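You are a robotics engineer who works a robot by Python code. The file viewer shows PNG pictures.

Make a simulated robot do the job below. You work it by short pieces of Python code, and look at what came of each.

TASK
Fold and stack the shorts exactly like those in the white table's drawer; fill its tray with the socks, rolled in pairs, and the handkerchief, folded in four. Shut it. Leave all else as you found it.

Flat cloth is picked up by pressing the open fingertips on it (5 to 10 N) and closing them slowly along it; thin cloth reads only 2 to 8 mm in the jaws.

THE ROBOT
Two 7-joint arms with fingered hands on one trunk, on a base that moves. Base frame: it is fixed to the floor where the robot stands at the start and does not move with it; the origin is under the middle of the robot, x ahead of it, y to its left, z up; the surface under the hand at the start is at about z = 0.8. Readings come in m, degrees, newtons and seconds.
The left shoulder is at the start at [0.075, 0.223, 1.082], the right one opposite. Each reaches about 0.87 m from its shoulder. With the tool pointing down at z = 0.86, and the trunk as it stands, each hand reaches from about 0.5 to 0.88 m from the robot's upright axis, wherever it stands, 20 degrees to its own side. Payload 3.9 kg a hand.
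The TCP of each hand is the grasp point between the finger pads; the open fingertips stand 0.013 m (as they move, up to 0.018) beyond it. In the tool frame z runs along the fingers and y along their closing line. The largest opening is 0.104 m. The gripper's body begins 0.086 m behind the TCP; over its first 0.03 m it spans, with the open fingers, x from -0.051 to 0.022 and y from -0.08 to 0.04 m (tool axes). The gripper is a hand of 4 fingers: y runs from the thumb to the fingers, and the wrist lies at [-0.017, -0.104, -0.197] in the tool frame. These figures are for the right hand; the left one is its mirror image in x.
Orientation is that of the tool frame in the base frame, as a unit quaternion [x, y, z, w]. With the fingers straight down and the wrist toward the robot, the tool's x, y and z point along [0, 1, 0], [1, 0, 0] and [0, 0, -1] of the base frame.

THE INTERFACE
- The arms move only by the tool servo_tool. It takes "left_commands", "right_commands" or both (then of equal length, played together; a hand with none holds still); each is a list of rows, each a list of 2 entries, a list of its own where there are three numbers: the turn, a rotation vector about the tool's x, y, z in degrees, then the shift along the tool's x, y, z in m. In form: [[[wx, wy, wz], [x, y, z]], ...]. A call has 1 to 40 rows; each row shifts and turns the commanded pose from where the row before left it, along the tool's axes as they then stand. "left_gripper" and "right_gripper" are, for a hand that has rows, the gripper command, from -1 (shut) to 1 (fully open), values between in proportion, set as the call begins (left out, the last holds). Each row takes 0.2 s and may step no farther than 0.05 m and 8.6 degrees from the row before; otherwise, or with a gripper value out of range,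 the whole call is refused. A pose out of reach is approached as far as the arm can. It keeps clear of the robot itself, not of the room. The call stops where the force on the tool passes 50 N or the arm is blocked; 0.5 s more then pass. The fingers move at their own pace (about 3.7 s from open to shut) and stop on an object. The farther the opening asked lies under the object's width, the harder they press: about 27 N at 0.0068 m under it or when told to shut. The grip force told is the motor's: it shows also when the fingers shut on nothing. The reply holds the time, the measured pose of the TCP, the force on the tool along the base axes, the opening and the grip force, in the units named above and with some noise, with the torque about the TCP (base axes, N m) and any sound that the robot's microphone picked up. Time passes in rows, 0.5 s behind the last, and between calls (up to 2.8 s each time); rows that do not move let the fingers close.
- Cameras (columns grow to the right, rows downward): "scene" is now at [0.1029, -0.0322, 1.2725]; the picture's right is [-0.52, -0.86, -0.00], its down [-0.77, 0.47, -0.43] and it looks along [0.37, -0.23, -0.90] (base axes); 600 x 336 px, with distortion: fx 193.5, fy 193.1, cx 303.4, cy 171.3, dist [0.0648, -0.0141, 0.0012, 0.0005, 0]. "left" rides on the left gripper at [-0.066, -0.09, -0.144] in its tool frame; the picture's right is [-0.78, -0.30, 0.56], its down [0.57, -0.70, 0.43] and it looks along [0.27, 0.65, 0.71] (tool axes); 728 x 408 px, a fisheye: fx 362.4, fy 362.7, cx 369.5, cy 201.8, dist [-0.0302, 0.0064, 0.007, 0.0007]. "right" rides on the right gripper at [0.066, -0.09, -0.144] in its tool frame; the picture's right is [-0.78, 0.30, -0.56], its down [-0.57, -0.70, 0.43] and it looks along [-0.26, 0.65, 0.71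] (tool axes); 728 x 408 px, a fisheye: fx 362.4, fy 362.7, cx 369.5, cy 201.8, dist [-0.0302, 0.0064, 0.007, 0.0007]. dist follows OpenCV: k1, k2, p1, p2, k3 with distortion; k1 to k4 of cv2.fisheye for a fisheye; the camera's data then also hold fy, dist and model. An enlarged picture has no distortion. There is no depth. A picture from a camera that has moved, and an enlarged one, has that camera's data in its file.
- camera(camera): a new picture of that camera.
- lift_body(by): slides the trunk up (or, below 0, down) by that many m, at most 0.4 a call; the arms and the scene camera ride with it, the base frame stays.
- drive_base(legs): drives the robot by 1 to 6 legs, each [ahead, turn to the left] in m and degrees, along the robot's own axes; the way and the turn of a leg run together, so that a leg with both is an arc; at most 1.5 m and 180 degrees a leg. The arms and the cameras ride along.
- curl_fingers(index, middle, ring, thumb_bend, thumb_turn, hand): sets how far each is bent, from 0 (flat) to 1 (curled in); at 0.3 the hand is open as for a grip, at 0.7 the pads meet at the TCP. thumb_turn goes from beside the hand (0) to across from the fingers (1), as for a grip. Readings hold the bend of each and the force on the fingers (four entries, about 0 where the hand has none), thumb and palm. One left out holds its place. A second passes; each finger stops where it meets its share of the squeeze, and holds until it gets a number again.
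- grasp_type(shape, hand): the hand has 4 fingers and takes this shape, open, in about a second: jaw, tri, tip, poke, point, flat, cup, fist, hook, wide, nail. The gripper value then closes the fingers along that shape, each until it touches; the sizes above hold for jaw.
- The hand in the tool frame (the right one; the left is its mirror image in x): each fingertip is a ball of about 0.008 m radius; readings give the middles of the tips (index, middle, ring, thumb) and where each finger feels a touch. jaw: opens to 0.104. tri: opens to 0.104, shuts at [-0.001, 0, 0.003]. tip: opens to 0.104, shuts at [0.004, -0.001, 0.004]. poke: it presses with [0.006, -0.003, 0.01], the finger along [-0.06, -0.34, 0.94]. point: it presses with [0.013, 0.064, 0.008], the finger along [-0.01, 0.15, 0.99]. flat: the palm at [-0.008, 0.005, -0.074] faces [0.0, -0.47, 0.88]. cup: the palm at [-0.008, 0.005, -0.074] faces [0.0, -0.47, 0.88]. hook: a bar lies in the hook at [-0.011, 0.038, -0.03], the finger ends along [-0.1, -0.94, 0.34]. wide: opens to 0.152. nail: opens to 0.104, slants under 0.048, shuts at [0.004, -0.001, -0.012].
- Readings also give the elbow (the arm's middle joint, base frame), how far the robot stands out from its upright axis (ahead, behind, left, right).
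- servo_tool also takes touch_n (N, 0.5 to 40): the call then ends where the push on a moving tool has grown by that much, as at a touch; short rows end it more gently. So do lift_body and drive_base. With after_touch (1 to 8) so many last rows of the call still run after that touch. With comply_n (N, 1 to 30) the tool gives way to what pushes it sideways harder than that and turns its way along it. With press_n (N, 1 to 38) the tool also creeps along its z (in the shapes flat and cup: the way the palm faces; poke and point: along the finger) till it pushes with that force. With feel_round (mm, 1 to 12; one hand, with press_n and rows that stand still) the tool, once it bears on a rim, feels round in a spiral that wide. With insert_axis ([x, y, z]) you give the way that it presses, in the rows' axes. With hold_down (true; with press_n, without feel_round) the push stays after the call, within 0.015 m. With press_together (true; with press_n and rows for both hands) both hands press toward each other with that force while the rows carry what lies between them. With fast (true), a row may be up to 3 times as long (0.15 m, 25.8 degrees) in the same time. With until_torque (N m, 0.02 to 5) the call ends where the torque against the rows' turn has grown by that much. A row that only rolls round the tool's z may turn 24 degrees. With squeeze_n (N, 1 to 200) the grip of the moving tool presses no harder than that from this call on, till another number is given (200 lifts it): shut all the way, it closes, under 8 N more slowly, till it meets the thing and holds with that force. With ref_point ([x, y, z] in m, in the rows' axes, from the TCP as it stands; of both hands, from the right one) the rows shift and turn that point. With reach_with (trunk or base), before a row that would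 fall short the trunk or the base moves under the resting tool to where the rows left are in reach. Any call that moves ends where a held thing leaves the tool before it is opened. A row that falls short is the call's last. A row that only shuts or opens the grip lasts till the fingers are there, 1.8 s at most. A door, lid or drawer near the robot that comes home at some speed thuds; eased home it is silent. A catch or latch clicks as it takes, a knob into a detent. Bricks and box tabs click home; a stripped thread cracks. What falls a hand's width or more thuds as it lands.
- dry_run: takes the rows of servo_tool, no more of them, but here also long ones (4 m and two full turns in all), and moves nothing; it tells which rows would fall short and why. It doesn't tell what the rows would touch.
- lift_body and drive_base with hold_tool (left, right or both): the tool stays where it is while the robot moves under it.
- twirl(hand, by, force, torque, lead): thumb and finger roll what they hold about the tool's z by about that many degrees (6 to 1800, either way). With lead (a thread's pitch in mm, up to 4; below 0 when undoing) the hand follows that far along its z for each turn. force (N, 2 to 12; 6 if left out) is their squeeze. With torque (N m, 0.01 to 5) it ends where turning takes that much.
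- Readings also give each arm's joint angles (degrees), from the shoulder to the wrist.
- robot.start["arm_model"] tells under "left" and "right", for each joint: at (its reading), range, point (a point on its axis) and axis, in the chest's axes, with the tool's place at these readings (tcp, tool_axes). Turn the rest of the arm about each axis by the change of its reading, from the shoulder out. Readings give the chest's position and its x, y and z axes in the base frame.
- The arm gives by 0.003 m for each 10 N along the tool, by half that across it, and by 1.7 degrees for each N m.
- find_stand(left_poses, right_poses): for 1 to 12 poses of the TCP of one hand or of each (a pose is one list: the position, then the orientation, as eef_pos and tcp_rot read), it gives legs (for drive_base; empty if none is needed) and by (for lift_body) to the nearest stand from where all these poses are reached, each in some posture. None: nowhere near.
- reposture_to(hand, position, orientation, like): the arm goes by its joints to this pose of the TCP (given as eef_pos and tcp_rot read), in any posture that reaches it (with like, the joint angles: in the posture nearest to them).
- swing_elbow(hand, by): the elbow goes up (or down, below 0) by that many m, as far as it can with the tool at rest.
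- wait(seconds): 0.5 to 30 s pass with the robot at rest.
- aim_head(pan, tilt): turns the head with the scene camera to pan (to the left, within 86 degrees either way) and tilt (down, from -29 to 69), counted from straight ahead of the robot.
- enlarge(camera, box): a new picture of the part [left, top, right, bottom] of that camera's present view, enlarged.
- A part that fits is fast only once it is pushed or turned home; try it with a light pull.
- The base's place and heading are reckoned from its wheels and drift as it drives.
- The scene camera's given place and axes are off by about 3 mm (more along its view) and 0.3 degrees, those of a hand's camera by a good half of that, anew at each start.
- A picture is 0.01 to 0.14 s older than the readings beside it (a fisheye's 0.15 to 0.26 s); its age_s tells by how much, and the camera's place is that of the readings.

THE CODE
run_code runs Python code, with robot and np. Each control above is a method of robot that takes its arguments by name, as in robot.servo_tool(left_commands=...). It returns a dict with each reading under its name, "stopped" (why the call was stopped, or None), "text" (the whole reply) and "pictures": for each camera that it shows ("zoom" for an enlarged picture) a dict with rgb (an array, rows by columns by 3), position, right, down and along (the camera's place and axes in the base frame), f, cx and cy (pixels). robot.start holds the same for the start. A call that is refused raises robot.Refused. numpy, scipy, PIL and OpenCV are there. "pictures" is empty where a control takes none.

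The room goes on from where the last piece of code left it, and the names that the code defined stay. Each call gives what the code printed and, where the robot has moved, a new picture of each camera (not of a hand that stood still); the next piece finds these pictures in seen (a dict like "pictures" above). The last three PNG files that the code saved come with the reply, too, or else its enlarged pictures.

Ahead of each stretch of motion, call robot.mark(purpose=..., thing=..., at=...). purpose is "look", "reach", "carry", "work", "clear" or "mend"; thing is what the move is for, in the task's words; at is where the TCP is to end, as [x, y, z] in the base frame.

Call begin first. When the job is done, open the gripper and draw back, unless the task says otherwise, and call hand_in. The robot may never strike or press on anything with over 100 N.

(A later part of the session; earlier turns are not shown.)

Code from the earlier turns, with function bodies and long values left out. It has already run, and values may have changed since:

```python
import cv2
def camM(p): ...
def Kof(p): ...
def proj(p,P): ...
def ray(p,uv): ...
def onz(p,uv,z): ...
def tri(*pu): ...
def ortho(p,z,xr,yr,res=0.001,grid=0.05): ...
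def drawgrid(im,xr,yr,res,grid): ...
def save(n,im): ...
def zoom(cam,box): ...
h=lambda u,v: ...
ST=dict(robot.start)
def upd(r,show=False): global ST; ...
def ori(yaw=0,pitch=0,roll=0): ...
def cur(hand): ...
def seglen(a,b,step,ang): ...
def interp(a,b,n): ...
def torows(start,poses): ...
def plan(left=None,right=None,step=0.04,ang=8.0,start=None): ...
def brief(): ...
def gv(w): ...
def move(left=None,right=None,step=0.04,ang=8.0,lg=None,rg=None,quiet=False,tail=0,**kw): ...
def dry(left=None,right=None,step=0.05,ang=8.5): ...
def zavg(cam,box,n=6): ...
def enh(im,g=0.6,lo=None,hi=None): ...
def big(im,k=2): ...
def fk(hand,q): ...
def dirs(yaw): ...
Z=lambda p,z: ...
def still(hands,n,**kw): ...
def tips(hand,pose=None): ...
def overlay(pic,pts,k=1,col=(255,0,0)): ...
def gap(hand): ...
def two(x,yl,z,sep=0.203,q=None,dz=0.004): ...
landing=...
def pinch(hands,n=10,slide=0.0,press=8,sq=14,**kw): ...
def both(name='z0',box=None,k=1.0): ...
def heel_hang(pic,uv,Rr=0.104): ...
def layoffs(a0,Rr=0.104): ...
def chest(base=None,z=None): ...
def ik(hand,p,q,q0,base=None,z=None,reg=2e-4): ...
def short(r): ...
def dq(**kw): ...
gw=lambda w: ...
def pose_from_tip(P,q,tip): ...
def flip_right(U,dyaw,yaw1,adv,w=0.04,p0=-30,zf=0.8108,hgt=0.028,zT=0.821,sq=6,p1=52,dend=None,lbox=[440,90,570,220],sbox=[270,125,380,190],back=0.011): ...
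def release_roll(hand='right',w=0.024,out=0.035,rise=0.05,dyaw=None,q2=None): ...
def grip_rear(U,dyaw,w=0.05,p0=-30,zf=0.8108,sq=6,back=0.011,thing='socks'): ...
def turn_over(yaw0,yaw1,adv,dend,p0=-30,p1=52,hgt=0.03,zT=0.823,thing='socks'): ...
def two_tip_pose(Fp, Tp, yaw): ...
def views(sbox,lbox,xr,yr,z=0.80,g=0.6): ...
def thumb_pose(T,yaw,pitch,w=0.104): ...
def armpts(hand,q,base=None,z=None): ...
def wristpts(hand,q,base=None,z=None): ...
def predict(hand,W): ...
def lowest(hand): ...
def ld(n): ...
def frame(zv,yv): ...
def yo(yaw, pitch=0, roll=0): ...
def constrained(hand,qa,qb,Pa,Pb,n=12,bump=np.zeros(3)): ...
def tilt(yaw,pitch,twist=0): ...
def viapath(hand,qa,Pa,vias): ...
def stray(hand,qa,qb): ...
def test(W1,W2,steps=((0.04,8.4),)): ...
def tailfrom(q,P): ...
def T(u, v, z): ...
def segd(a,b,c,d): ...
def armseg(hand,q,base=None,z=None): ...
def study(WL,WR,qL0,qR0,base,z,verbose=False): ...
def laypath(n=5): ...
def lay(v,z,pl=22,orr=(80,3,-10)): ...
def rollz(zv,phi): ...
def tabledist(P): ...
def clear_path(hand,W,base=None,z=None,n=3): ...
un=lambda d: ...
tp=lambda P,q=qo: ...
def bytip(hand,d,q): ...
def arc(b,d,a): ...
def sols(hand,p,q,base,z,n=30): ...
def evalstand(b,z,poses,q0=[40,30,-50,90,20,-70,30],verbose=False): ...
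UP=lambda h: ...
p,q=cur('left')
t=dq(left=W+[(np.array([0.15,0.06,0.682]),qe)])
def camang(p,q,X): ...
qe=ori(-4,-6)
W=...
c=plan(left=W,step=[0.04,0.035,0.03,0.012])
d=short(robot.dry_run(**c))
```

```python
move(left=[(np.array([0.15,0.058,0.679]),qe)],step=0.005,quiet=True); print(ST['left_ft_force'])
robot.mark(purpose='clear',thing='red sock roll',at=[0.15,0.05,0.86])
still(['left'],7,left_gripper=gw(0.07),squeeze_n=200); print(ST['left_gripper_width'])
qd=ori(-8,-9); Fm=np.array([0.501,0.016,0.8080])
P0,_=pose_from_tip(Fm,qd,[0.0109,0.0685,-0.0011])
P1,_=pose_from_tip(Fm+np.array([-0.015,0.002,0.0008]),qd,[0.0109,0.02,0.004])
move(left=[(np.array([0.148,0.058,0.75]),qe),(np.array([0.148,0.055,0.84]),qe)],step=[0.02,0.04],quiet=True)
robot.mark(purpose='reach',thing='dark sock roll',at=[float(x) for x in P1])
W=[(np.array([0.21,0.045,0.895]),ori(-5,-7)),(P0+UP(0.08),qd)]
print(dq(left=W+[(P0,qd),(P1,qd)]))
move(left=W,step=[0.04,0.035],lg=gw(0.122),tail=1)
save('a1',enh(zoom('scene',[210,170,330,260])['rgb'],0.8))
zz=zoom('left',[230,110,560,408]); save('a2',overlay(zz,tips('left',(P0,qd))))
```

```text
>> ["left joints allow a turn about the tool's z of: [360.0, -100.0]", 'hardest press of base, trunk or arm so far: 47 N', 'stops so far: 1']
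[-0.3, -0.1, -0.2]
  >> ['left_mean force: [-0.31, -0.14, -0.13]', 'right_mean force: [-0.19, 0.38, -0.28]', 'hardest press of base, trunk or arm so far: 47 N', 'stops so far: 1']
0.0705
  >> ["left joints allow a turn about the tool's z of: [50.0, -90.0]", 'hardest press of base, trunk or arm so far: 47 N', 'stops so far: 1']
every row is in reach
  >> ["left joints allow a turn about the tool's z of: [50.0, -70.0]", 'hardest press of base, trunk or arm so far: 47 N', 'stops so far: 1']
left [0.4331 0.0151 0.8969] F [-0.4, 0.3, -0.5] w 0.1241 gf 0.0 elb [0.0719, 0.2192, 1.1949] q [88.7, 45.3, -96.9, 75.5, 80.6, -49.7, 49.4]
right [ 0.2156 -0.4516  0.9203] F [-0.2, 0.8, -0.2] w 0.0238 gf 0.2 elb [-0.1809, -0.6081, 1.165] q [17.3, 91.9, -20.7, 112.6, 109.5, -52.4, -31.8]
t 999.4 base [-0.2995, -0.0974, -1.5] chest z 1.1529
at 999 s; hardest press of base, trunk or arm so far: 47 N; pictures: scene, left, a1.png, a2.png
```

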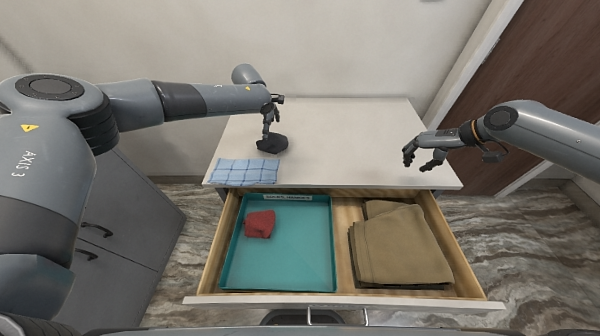

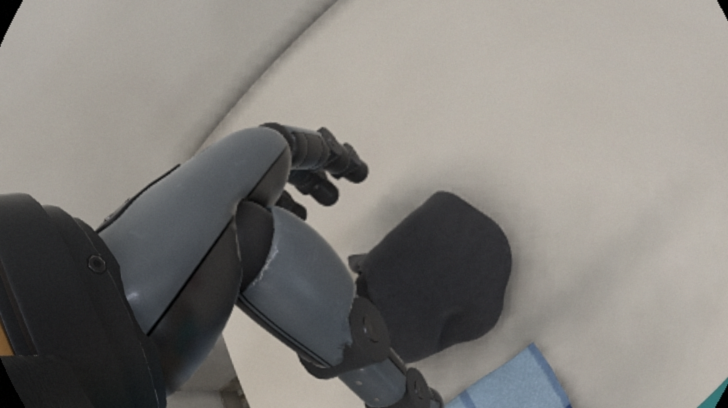

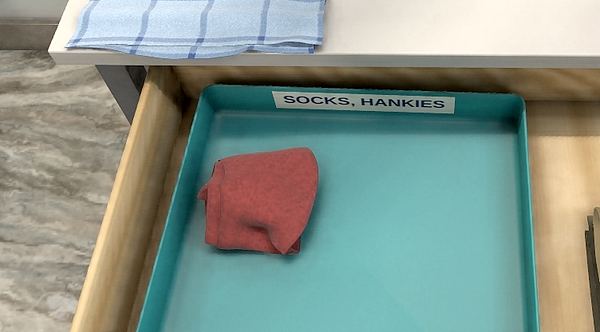

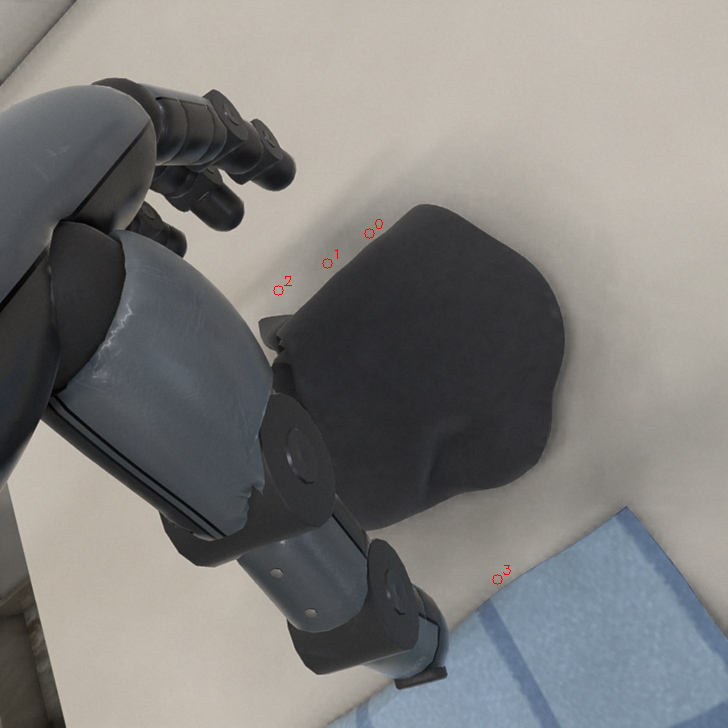

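```python
move(left=[(P0+UP(0.015),qd),(P0,qd)],step=[0.018,0.008],quiet=True); print(tips('left').round(3),ST['left_ft_force'])
robot.mark(purpose='work',thing='dark sock roll',at=[float(x) for x in P1])
move(left=[(P1,qd)],step=np.linalg.norm(P1-P0)/12*1.001,lg=-1,squeeze_n=4,tail=8,quiet=True)
for i in range(3):
    if ST['left_grip_force']>2.5: break
    still(['left'],2)
print(tips('left').round(3),gap('left'),ST['left_grip_force'])
p,q=cur('left')
if ST['left_grip_force']>2.5:
    robot.mark(purpose='carry',thing='dark sock roll',at=[0.15,-0.095,0.68])
    move(left=[(p+UP(0.03),q),(np.array([0.42,-0.005,0.895]),ori(-6,-8))],step=[0.015,0.03])
save('a1',enh(zoom('scene',[225,100,325,175])['rgb'],0.6))
```

```text
>> ["left joints allow a turn about the tool's z of: [50.0, -60.0]", 'hardest press of base, trunk or arm so far: 47 N', 'stops so far: 1']
[[ 0.497 -0.008  0.811]
 [ 0.501  0.016  0.808]
 [ 0.505  0.042  0.812]
 [ 0.364  0.024  0.833]] [-0.2, 0.1, -0.2]
  >> ['left_mean force: [-0.42, -0.14, 1.09]', 'right_mean force: [-0.36, 0.42, -0.19]', "left joints allow a turn about the tool's z of: [20.0, -40.0]", 'hardest press of base, trunk or arm so far: 47 N', 'stops so far: 1']
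  >> ['left_mean force: [0.02, -0.16, 1.56]', 'right_mean force: [-0.37, 0.41, -0.17]', 'hardest press of base, trunk or arm so far: 47 N', 'stops so far: 1']
[[0.468 0.003 0.811]
 [0.472 0.021 0.81 ]
 [0.471 0.04  0.816]
 [0.443 0.014 0.816]] [0.0282 0.0311] 3.6
  >> ["left joints allow a turn about the tool's z of: [60.0, -70.0]", 'hardest press of base, trunk or arm so far: 47 N', 'stops so far: 1']
left [ 0.4203 -0.0051  0.8943] F [-0.1, 0.0, -0.5] w 0.0014 gf 3.8 elb [0.0712, 0.222, 1.1938] q [88.0, 45.8, -96.2, 80.3, 74.9, -50.4, 57.8]
right [ 0.2159 -0.4515  0.9203] F [-0.4, 0.7, -0.3] w 0.0238 gf 0.1 elb [-0.1809, -0.6081, 1.165] q [17.3, 91.8, -20.8, 112.5, 109.4, -52.3, -31.8]
t 1008.3 base [-0.2995, -0.0974, -1.5] chest z 1.1539
at 1008 s; hardest press of base, trunk or arm so far: 47 N; pictures: scene, left, a1.png
```

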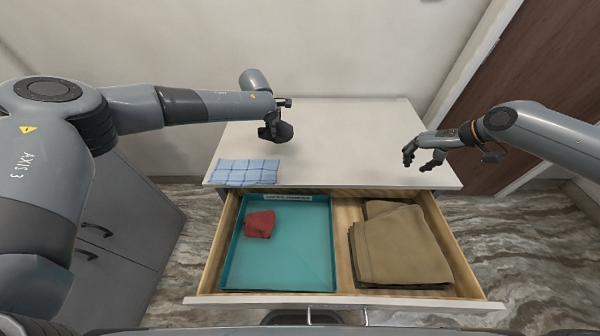

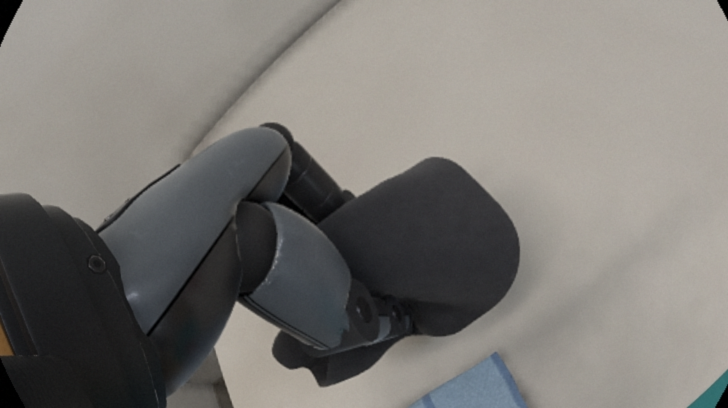

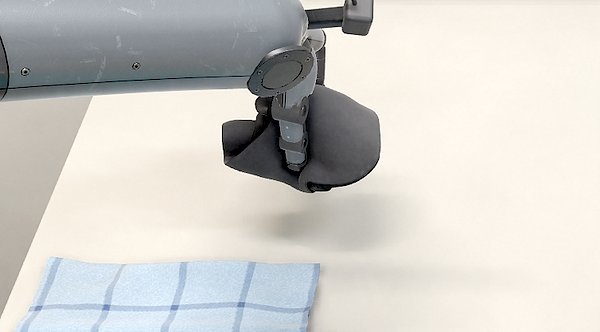

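```python
qe=ori(-3,-6)
W=[(np.array([0.215,-0.08,0.88]),ori(-4,-7)),(np.array([0.158,-0.10,0.83]),qe),(np.array([0.157,-0.102,0.715]),qe),(np.array([0.157,-0.102,0.679]),qe)]
c=plan(left=W,step=[0.04,0.035,0.03,0.012]); d=short(robot.dry_run(**c)); print(d); print(predict('left',W))
if 'every row' in d:
    r=move(left=W,step=[0.04,0.035,0.03,0.012],tail=1); print(lowest('left'))
    robot.mark(purpose='clear',thing='dark sock roll',at=[0.155,-0.10,0.84])
    still(['left'],7,left_gripper=gw(0.07),squeeze_n=200); print(ST['left_gripper_width'])
    move(left=[(np.array([0.154,-0.102,0.75]),qe),(np.array([0.15,-0.095,0.84]),qe)],step=[0.02,0.04],quiet=True)
save('a1',enh(zoom('scene',[210,170,350,270])['rgb'],0.7))
zs=zoom('scene',[190,135,300,200]); save('a2',enh(ortho(zs,0.80,(0.2,0.42),(-0.06,0.28),res=0.0004)))
```

```text
every row is in reach
(array([1.066, 0.857, 0.885, 0.838]), array([  66.,   37., -110.,  107.,   21.,  -64.,  115.]))
  >> ["left joints allow a turn about the tool's z of: [280.0, -100.0]", 'hardest press of base, trunk or arm so far: 47 N', 'stops so far: 1']
left [ 0.1572 -0.1017  0.6801] F [-0.4, -0.1, -0.2] w 0.0014 gf 3.8 elb [0.0629, 0.2079, 1.0831] q [70.1, 35.6, -114.6, 108.0, 22.2, -62.4, 119.3]
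right [ 0.2155 -0.4516  0.9206] F [-0.2, 0.5, -0.4] w 0.0238 gf 0.1 elb [-0.1809, -0.6081, 1.165] q [17.3, 91.9, -20.8, 112.5, 109.4, -52.3, -31.8]
t 1012.1 base [-0.2995, -0.0974, -1.5] chest z 1.1539
[1.083 0.859 0.886 0.839]
  >> ['left_mean force: [-0.42, -0.18, -0.1]', 'right_mean force: [-0.27, 0.3, -0.16]', 'hardest press of base, trunk or arm so far: 47 N', 'stops so far: 1']
0.0684
  >> ["left joints allow a turn about the tool's z of: [80.0, -80.0]", 'hardest press of base, trunk or arm so far: 47 N', 'stops so far: 1']
at 1016 s; hardest press of base, trunk or arm so far: 47 N; pictures: scene, left, a1.png, a2.png
```

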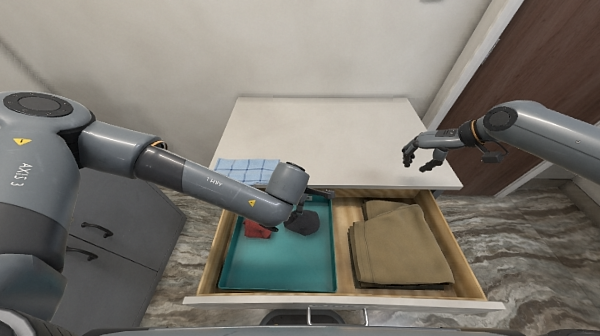

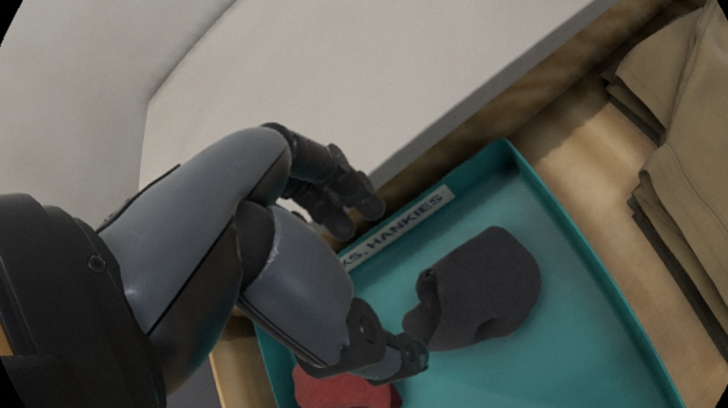

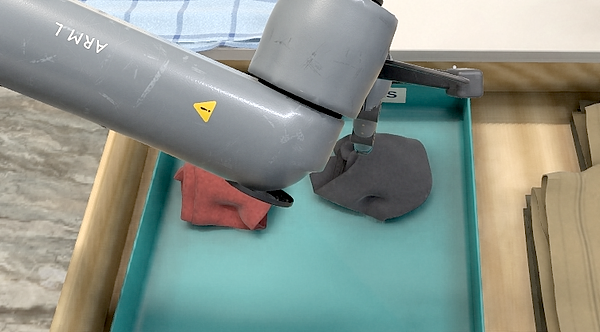

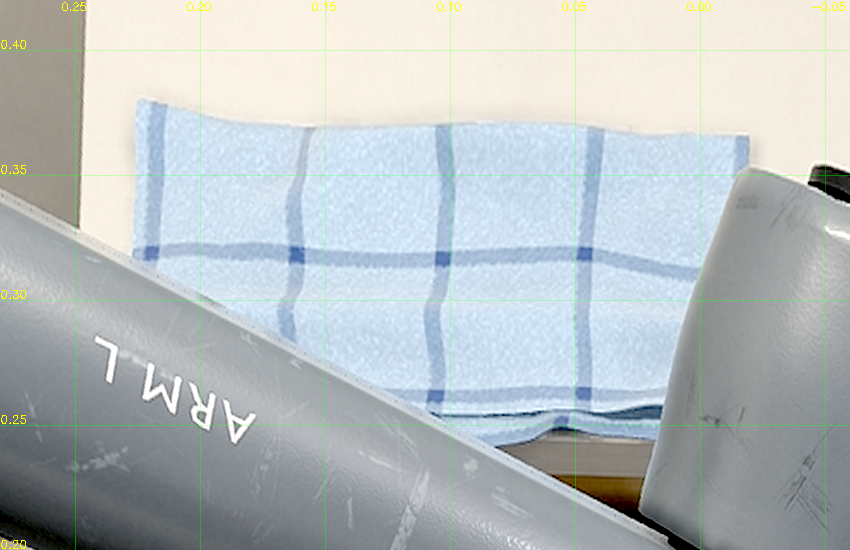

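```python
qh=ori(-92.5,-0.5); PH=np.array([0.308,0.107,0.811])
W=[(np.array([0.22,-0.01,0.89]),ori(-45,-3)),(PH+UP(0.06),ori(-90,-0.5)),(PH+UP(0.03),qh)]
c=plan(left=W,step=[0.04,0.03,0.02]); d=short(robot.dry_run(**c)); print(d); clear_path('left',W+[(PH,qh)])
robot.mark(purpose='reach',thing='handkerchief',at=[float(x) for x in PH])
if 'every row' in d:
    r=upd(robot.grasp_type(shape='jaw',hand='left'))
    move(left=W,step=[0.04,0.03,0.02],lg=gv(0.06),tail=1)
a,zz=landing('left',0.80,box=[230,110,600,408]); save('a1',a); print(ST['left_fingertips'])
```

```text
every row is in reach
    left [  96.   74. -113.  128.   59.  -29.   47.] 0.0 clear 0.244
    left [ 74.  66. -79.  83. 129. -61. -70.] 0.0 clear 0.224
    left [ 71.  63. -79.  79. 129. -61. -75.] 0.0 clear 0.194
    left [ 69.  60. -80.  76. 128. -60. -77.] 0.0 clear 0.164
  >> ["left joints allow a turn about the tool's z of: [120.0, -40.0]", 'hardest press of base, trunk or arm so far: 47 N', 'stops so far: 1']
left [0.308  0.1068 0.8423] F [-0.7, 0.1, -0.1] w 0.0594 gf 0.1 elb [0.021, 0.3082, 1.176] q [76.6, 63.3, -87.5, 79.4, 134.6, -58.3, -76.9]
right [ 0.2154 -0.4517  0.9205] F [-0.4, 0.3, 0.1] w 0.0238 gf 0.1 elb [-0.1809, -0.6081, 1.165] q [17.3, 91.8, -20.8, 112.5, 109.4, -52.3, -31.8]
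t 1020.8 base [-0.2995, -0.0974, -1.5] chest z 1.1539
[[-0.0098, 0.0385, 0.0035], [0.0109, 0.038, 0.0049], [0.0329, 0.0373, 0.0], [-0.0002, -0.0385, 0.0027]]
at 1021 s; hardest press of base, trunk or arm so far: 47 N; pictures: scene, left, a1.png
```

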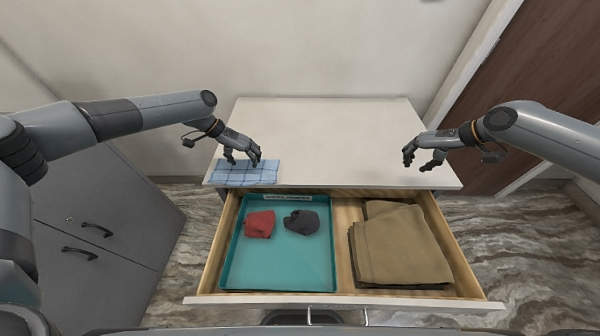

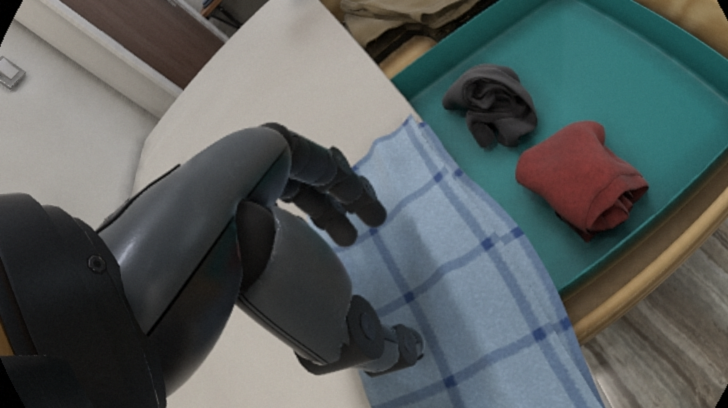

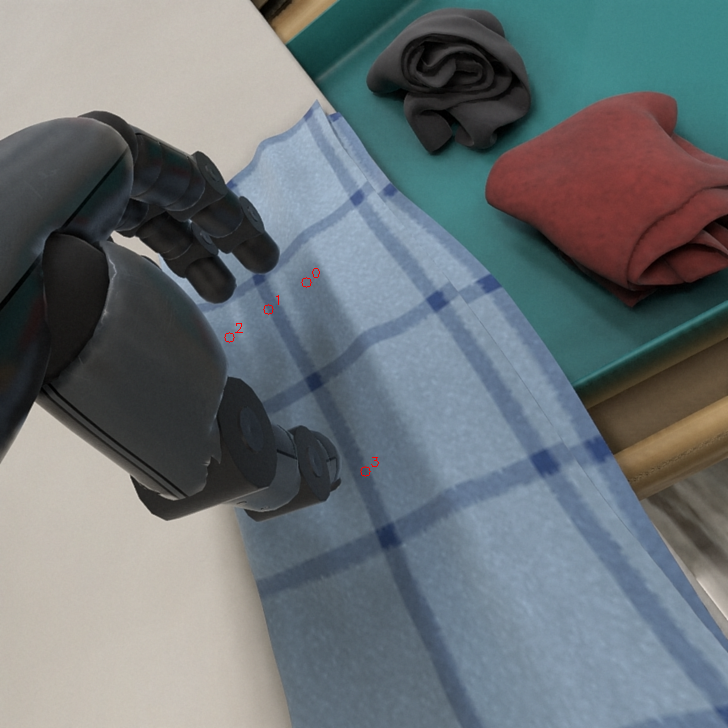

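```python
im=ortho(zz,0.799,(0.2,0.42),(-0.06,0.28),res=0.0004)
for t_ in tips('left'):
    cv2.circle(im,(int((0.28-t_[1])/0.0004),int((0.42-t_[0])/0.0004)),10,(255,0,0),1)
save('a1',im); print(tips('left').round(3))
save('a2',enh(zoom('left',[430,40,660,250])['rgb'],0.6))
```

```text
[[0.297 0.069 0.838]
 [0.317 0.068 0.837]
 [0.339 0.068 0.842]
 [0.309 0.145 0.84 ]]
at 1021 s; hardest press of base, trunk or arm so far: 47 N; pictures: a1.png, a2.png
```

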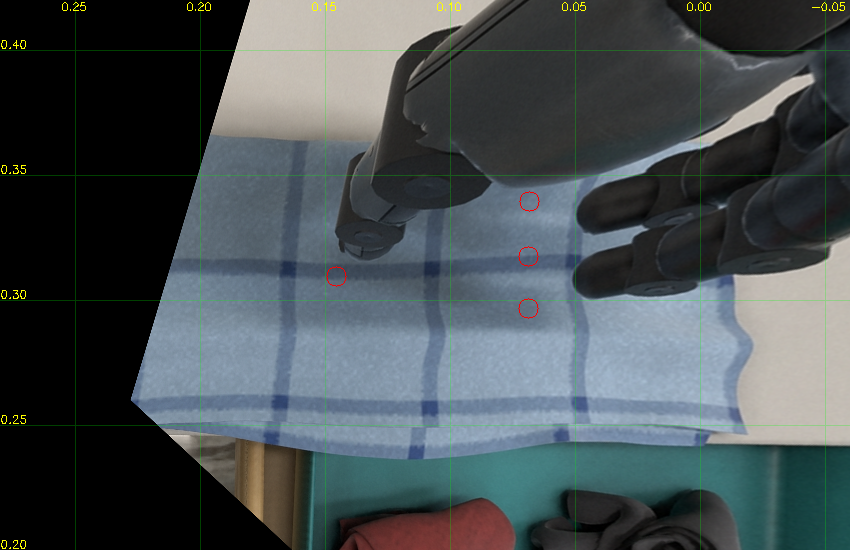

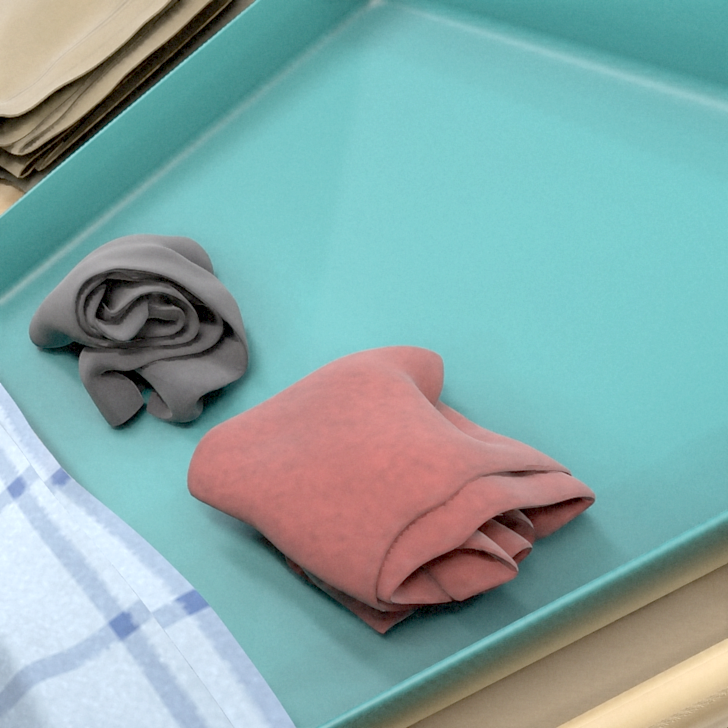

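```python
PH=np.array([0.303,0.1075,0.812])
move(left=[(PH,qh)],step=0.012,quiet=True)
still(['left'],4,press_n=7); print(cur('left')[0],ST['left_ft_force'])
robot.mark(purpose='work',thing='handkerchief',at=[0.303,0.1075,0.93])
r=pinch(['left'],n=13,press=7,sq=14)
save('a1',zoom('scene',[195,135,295,200])['rgb']); save('a2',zoom('left',[230,110,600,408])['rgb'])
```

```text
>> ["left joints allow a turn about the tool's z of: [120.0, -40.0]", 'hardest press of base, trunk or arm so far: 47 N', 'stops so far: 1']
  >> ['left_mean force: [-1.11, 0.08, 5.13]', 'right_mean force: [-0.26, 0.43, 0.13]', 'hardest press of base, trunk or arm so far: 47 N', 'stops so far: 1']
[0.3035 0.1068 0.8121] [-1.4, 0.3, 7.3]
left [0.3036 0.1063 0.8135] F [-0.8, -0.2, 7.3] w 0.0 gf 14.6 elb [0.024, 0.3039, 1.1641] q [74.6, 61.5, -88.8, 78.2, 134.8, -56.1, -79.5]
right [ 0.2148 -0.4518  0.9207] F [0.0, 0.4, 0.1] w 0.0238 gf 0.1 elb [-0.1809, -0.6081, 1.165] q [17.3, 91.9, -20.7, 112.6, 109.4, -52.4, -31.8]
t 1028.5 base [-0.2995, -0.0974, -1.5] chest z 1.1536
gap [array([0.0175, 0.0188])]
at 1029 s; hardest press of base, trunk or arm so far: 47 N; pictures: scene, left, a1.png, a2.png
```

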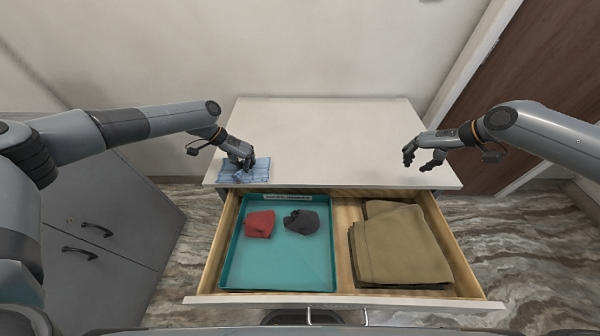

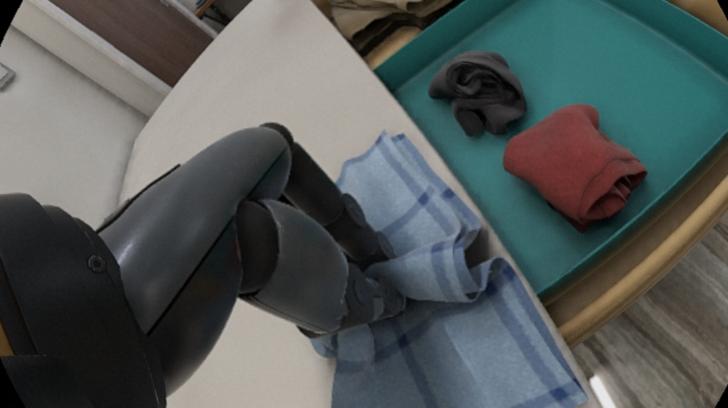

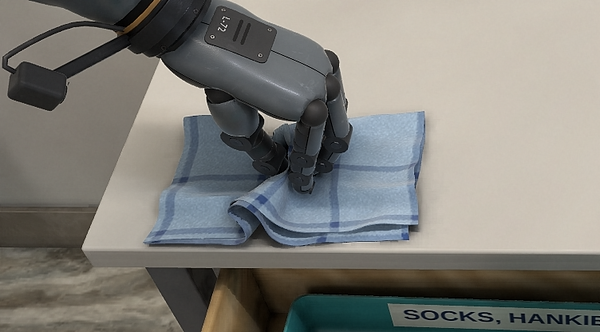

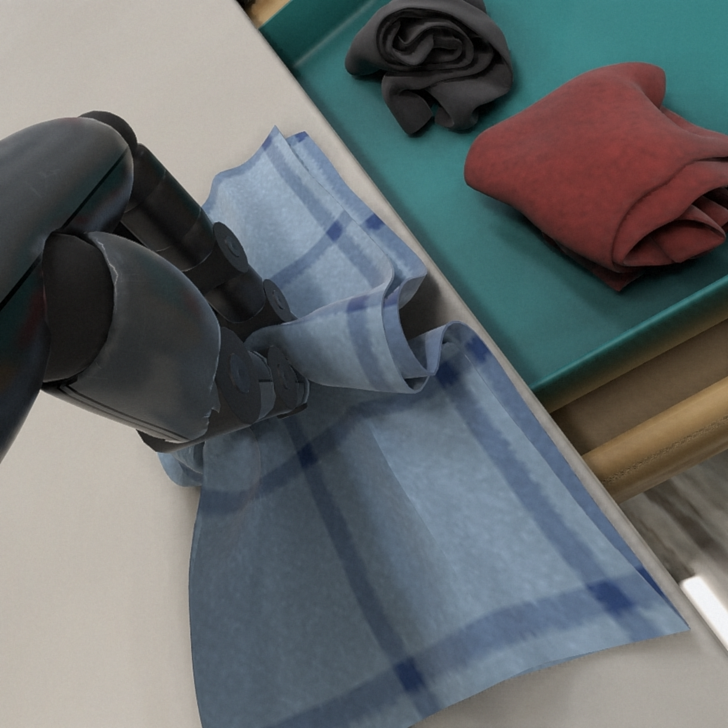

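```python
p,q=cur('left')
move(left=[(p+UP(0.02),q),(p+[-0.005,0,0.135],q)],step=[0.007,0.016],tail=2); print(gap('left'))
save('a1',zoom('scene',[190,100,290,190])['rgb']); save('a2',zoom('left',[230,110,600,408])['rgb'])
save('a3',zoom('right',[230,0,400,110])['rgb'])
```

```text
>> ['left_mean force: [-0.68, 0.06, -0.19]', 'right_mean force: [-0.27, 0.37, -0.11]', "left joints allow a turn about the tool's z of: [120.0, -50.0]", 'hardest press of base, trunk or arm so far: 47 N', 'stops so far: 1']
left [0.2991 0.1071 0.945 ] F [-0.6, 0.0, -0.3] w 0.0 gf 14.4 elb [-0.0009, 0.324, 1.2249] q [86.5, 71.4, -87.0, 87.1, 137.1, -64.7, -70.4]
right [ 0.2154 -0.4514  0.9206] F [-0.3, 0.3, -0.1] w 0.0238 gf 0.0 elb [-0.1809, -0.6081, 1.165] q [17.4, 92.0, -20.6, 112.6, 109.5, -52.4, -31.8]
t 1031.4 base [-0.2995, -0.0974, -1.5] chest z 1.1527
[0.0162 0.0188]
at 1032 s; hardest press of base, trunk or arm so far: 47 N; pictures: scene, left, a1.png, a2.png, a3.png
```

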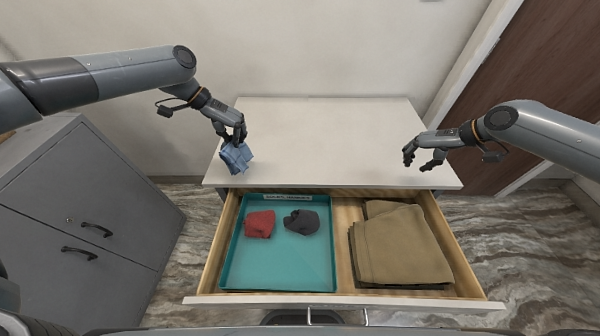

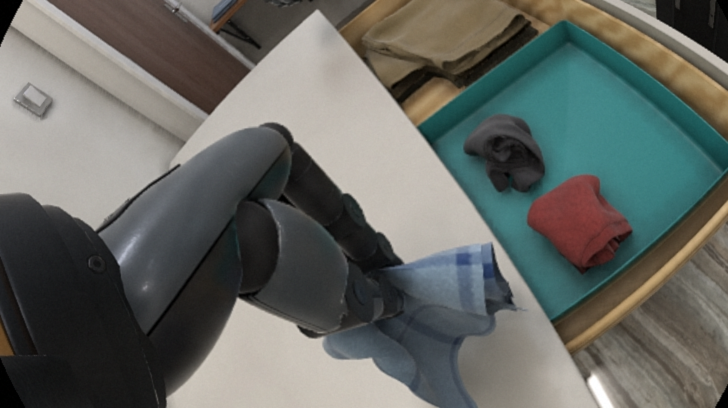

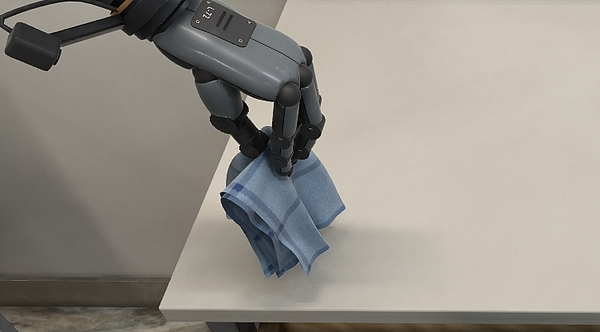

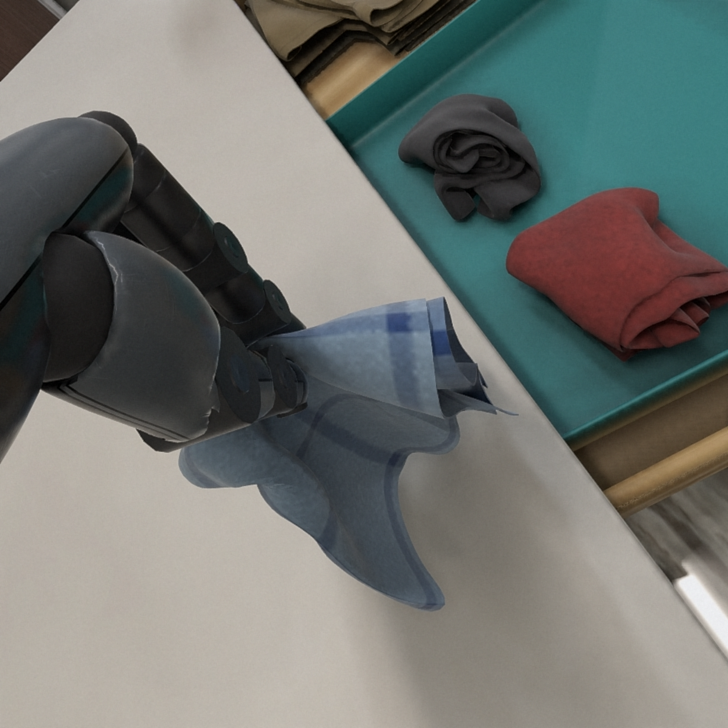

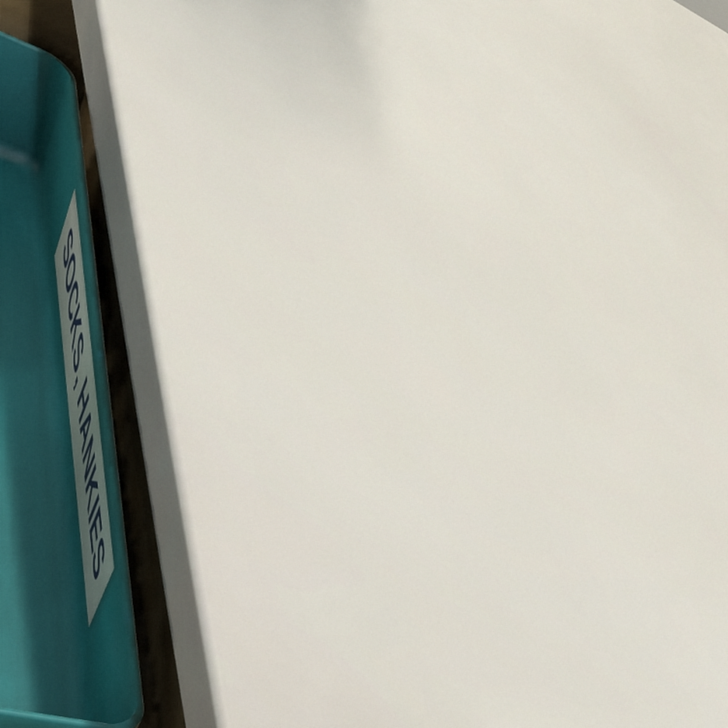

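```python
zh=zoom('left',[350,20,470,130]); save('a1',enh(zh['rgb'],0.6))
B3=arc(list(ST['robot x, y, heading']),-0.13,0)
XH=0.013
WH=[(np.array([XH,0.075,0.85]),ori(-92,-2)),(np.array([XH,0.07,0.775]),ori(-92,-4)),(np.array([XH,0.02,0.742]),ori(-92,-12)),(np.array([XH,-0.05,0.712]),ori(-92,-22)),(np.array([XH,-0.11,0.682]),ori(-92,-32))]
print(B3); 
q_=np.array(ST['left_joint angles'])
for p_,r_ in WH:
    q_,e1,e2=ik('left',p_,r_,q_,B3,1.153); print(q_.round(0),round(e1,3),wristpts('left',q_,B3,1.153)[0].round(2).tolist())
```

```text
[np.float64(-0.42945545224682247), np.float64(-0.0939969967199765), -1.5]
[ 82.  86. -98. 126. 120. -40. -55.] 0.0 [[-0.2, 0.37, 1.22], [-0.0, 0.13, 1.08], [0.03, 0.17, 1.05], [0.03, 0.14, 1.01]]
[  77.   77. -103.  121.  111.  -32.  -53.] 0.0 [[-0.16, 0.36, 1.19], [-0.01, 0.12, 1.01], [0.03, 0.16, 0.98], [0.03, 0.13, 0.93]]
[  77.   64. -107.  119.   86.  -32.  -26.] 0.0 [[-0.12, 0.32, 1.17], [-0.02, 0.06, 0.97], [0.03, 0.08, 0.96], [0.03, 0.06, 0.91]]
[  77.   45. -107.  110.   74.  -40.   -6.] 0.0 [[-0.07, 0.24, 1.14], [-0.03, -0.03, 0.93], [0.03, -0.03, 0.93], [0.03, -0.04, 0.88]]
[  78.   26. -108.   95.   75.  -50.    0.] 0.0 [[-0.05, 0.15, 1.11], [-0.03, -0.12, 0.9], [0.03, -0.13, 0.9], [0.03, -0.13, 0.85]]
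at 1032 s; hardest press of base, trunk or arm so far: 47 N; pictures: a1.png
```

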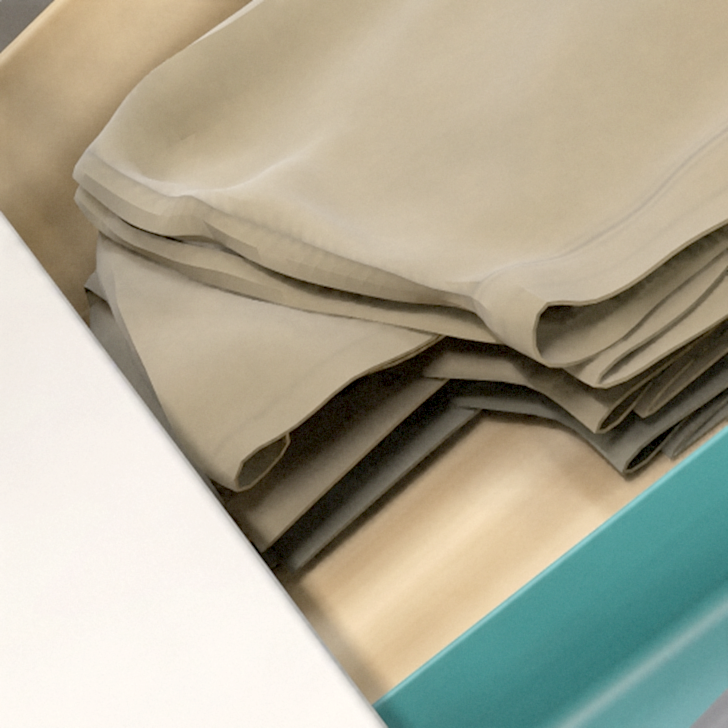

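```python
robot.mark(purpose='carry',thing='handkerchief',at=[XH,-0.11,0.682])
r=upd(robot.drive_base(legs=[[-0.13,0]])); print(r['stopped'],ST['robot x, y, heading'])
c=plan(left=WH,step=[0.035,0.025,0.012,0.012,0.012]); d=short(robot.dry_run(**c)); print(len(c['left_commands']),d)
if 'every row' in d:
    move(left=WH[:2],step=[0.035,0.025])
zs=zoom('scene',[210,150,350,270]); save('a1',enh(zs['rgb'],0.8)); save('a2',zoom('left',[230,110,600,408])['rgb'])
```

```text
None [-0.4291, -0.0932, -1.6]
28 every row is in reach
  >> ["left joints allow a turn about the tool's z of: [170.0, -10.0]", 'hardest press of base, trunk or arm so far: 47 N', 'stops so far: 1']
left [0.0134 0.07   0.7744] F [-0.4, 0.4, -0.6] w 0.0 gf 14.2 elb [-0.1609, 0.357, 1.1951] q [77.1, 77.2, -104.0, 121.0, 110.8, -31.3, -53.0]
right [ 0.0846 -0.4478  0.9207] F [-0.2, 0.3, 0.0] w 0.0238 gf 0.0 elb [-0.312, -0.604, 1.1648] q [17.3, 91.9, -20.7, 112.6, 109.4, -52.4, -31.8]
t 1036.1 base [-0.429, -0.0932, -1.6] chest z 1.1534
at 1037 s; hardest press of base, trunk or arm so far: 47 N; pictures: scene, right, left, a1.png, a2.png
```

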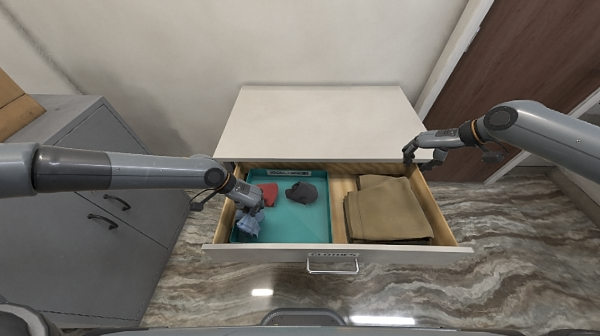

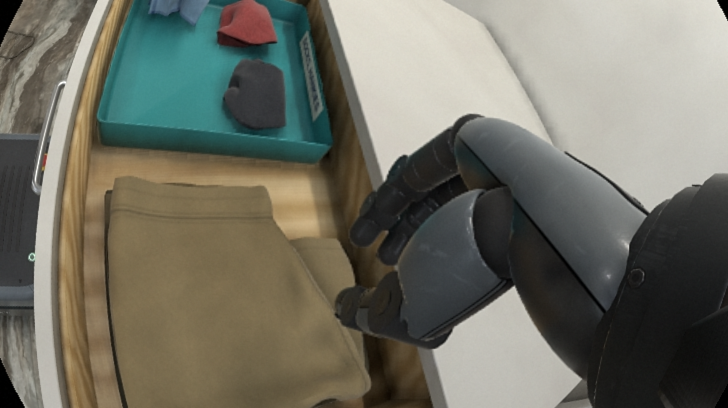

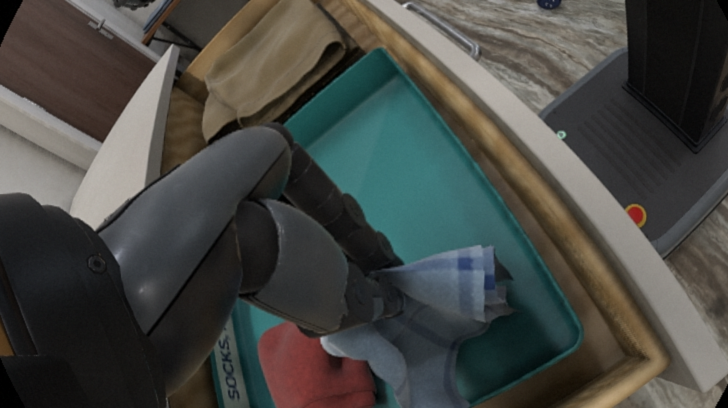

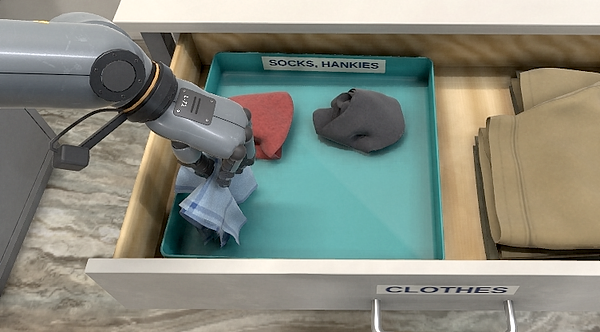

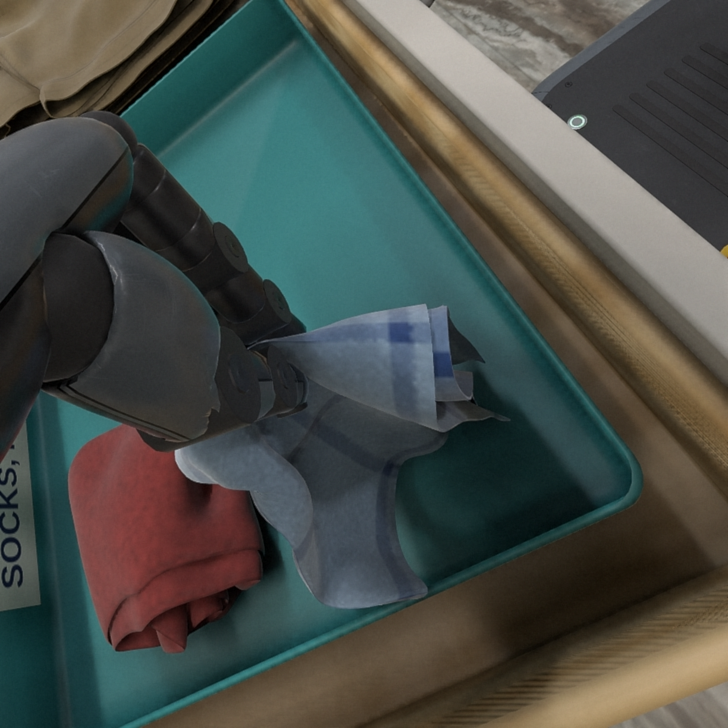

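```python
move(left=WH[2:],step=0.012,tail=1); print(gap('left'),tips('left').round(3))
zs=zoom('scene',[230,180,340,255]); save('a1',enh(zs['rgb'],0.8)); save('a2',zoom('left',[230,110,600,408])['rgb'])
save('a3',enh(zoom('right',[100,0,300,160])['rgb'],0.8))
```

```text
>> ["left joints allow a turn about the tool's z of: [70.0, -150.0]", 'hardest press of base, trunk or arm so far: 47 N', 'stops so far: 1']
left [ 0.0131 -0.1097  0.682 ] F [-0.7, 0.9, -1.0] w 0.0 gf 14.0 elb [-0.044, 0.1392, 1.1251] q [82.3, 24.5, -112.4, 95.5, 78.7, -45.5, 1.8]
right [ 0.0848 -0.4475  0.9208] F [-0.2, 0.4, -0.3] w 0.0238 gf 0.0 elb [-0.312, -0.604, 1.1648] q [17.3, 91.9, -20.7, 112.6, 109.4, -52.4, -31.8]
t 1040.8 base [-0.429, -0.0932, -1.6] chest z 1.1534
[0.0153 0.0182] [[ 0.007 -0.109  0.678]
 [ 0.024 -0.11   0.676]
 [ 0.042 -0.111  0.682]
 [ 0.014 -0.098  0.685]]
at 1041 s; hardest press of base, trunk or arm so far: 47 N; pictures: scene, left, a1.png, a2.png, a3.png
```

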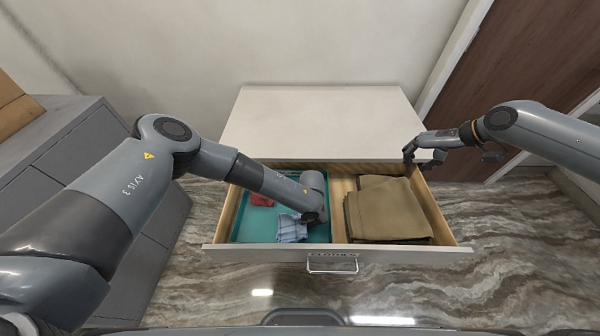

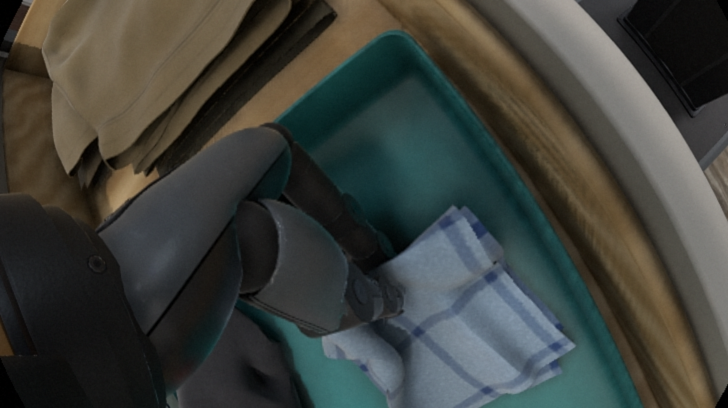

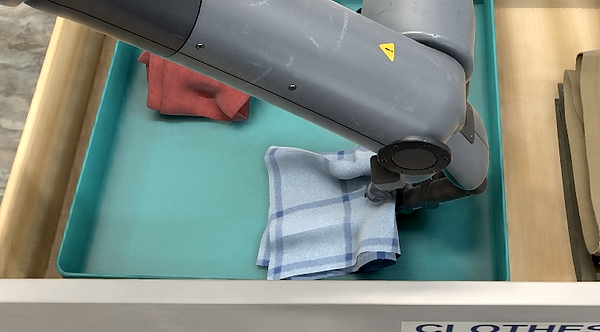

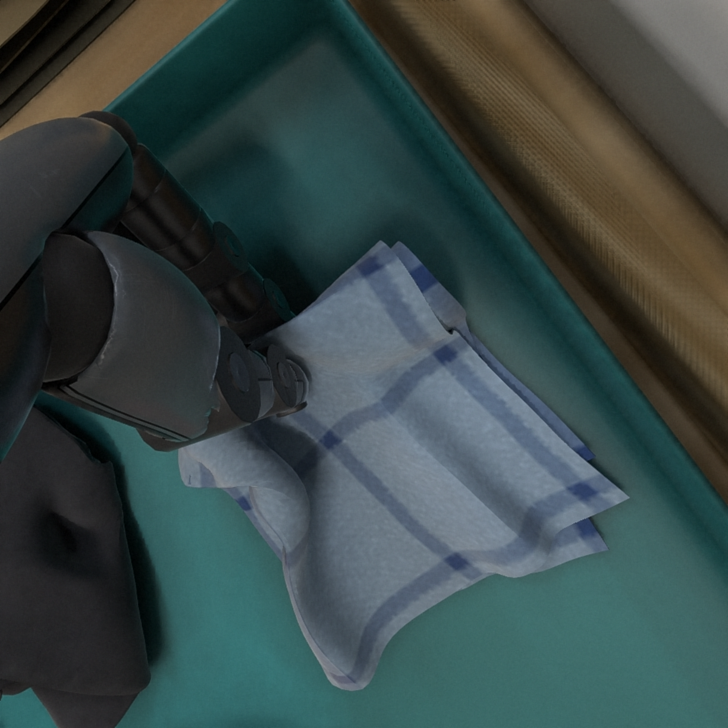

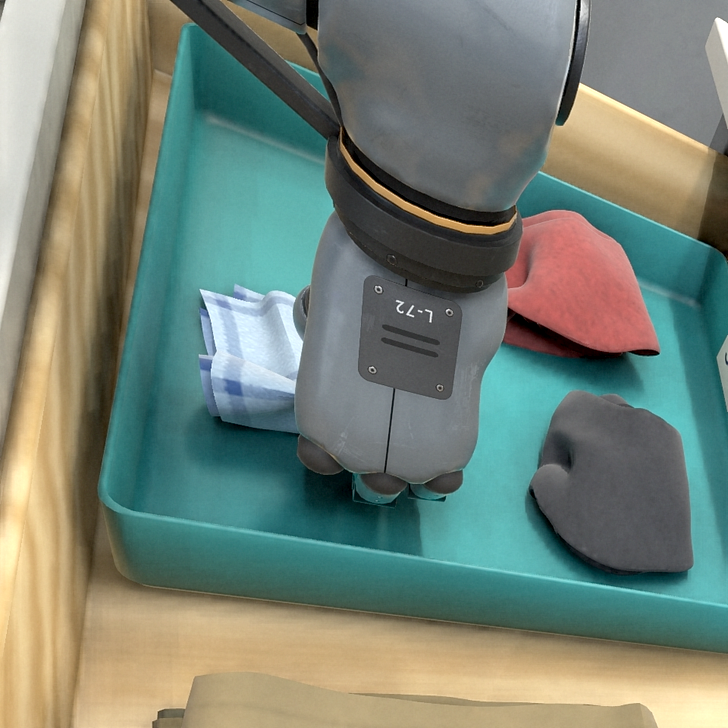

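```python
robot.mark(purpose='clear',thing='handkerchief',at=[0.0,-0.13,0.83])
p,q=cur('left')
move(left=[(p+[0,0,0.003],q)],step=0.001,lg=gv(0.03),tail=3,squeeze_n=200,quiet=True); print(ST['left_gripper_width'],ST['left_ft_force'])
move(left=[(p+[0,-0.017,0.035],q),(p+[0,-0.025,0.10],ori(-90,-22))],step=[0.009,0.02],tail=1)
zs=zoom('scene',[230,180,340,255]); save('a1',enh(zs['rgb'],0.8)); zl=zoom('left',[300,150,600,408]); save('a2',zl['rgb'])
save('a3',enh(zoom('right',[100,0,300,160])['rgb'],0.8))
```

```text
>> ['left_mean force: [-0.67, 1.0, -0.92]', 'right_mean force: [-0.05, 0.28, -0.32]', "left joints allow a turn about the tool's z of: [80.0, -150.0]", 'hardest press of base, trunk or arm so far: 47 N', 'stops so far: 1']
0.0293 [-0.7, 1.0, -1.0]
  >> ["left joints allow a turn about the tool's z of: [170.0, -160.0]", 'hardest press of base, trunk or arm so far: 47 N', 'stops so far: 1']
left [ 0.0132 -0.1347  0.7822] F [-0.6, 0.8, -0.8] w 0.0293 gf 0.0 elb [-0.0471, 0.1838, 1.1809] q [89.0, 36.7, -104.6, 109.9, 82.0, -44.2, 4.0]
right [ 0.085  -0.448   0.9203] F [-0.2, 0.2, -0.2] w 0.0238 gf 0.0 elb [-0.312, -0.604, 1.1648] q [17.3, 91.9, -20.7, 112.6, 109.5, -52.4, -31.8]
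t 1045.2 base [-0.429, -0.0932, -1.6] chest z 1.1529
at 1045 s; hardest press of base, trunk or arm so far: 47 N; pictures: scene, left, a1.png, a2.png, a3.png
```

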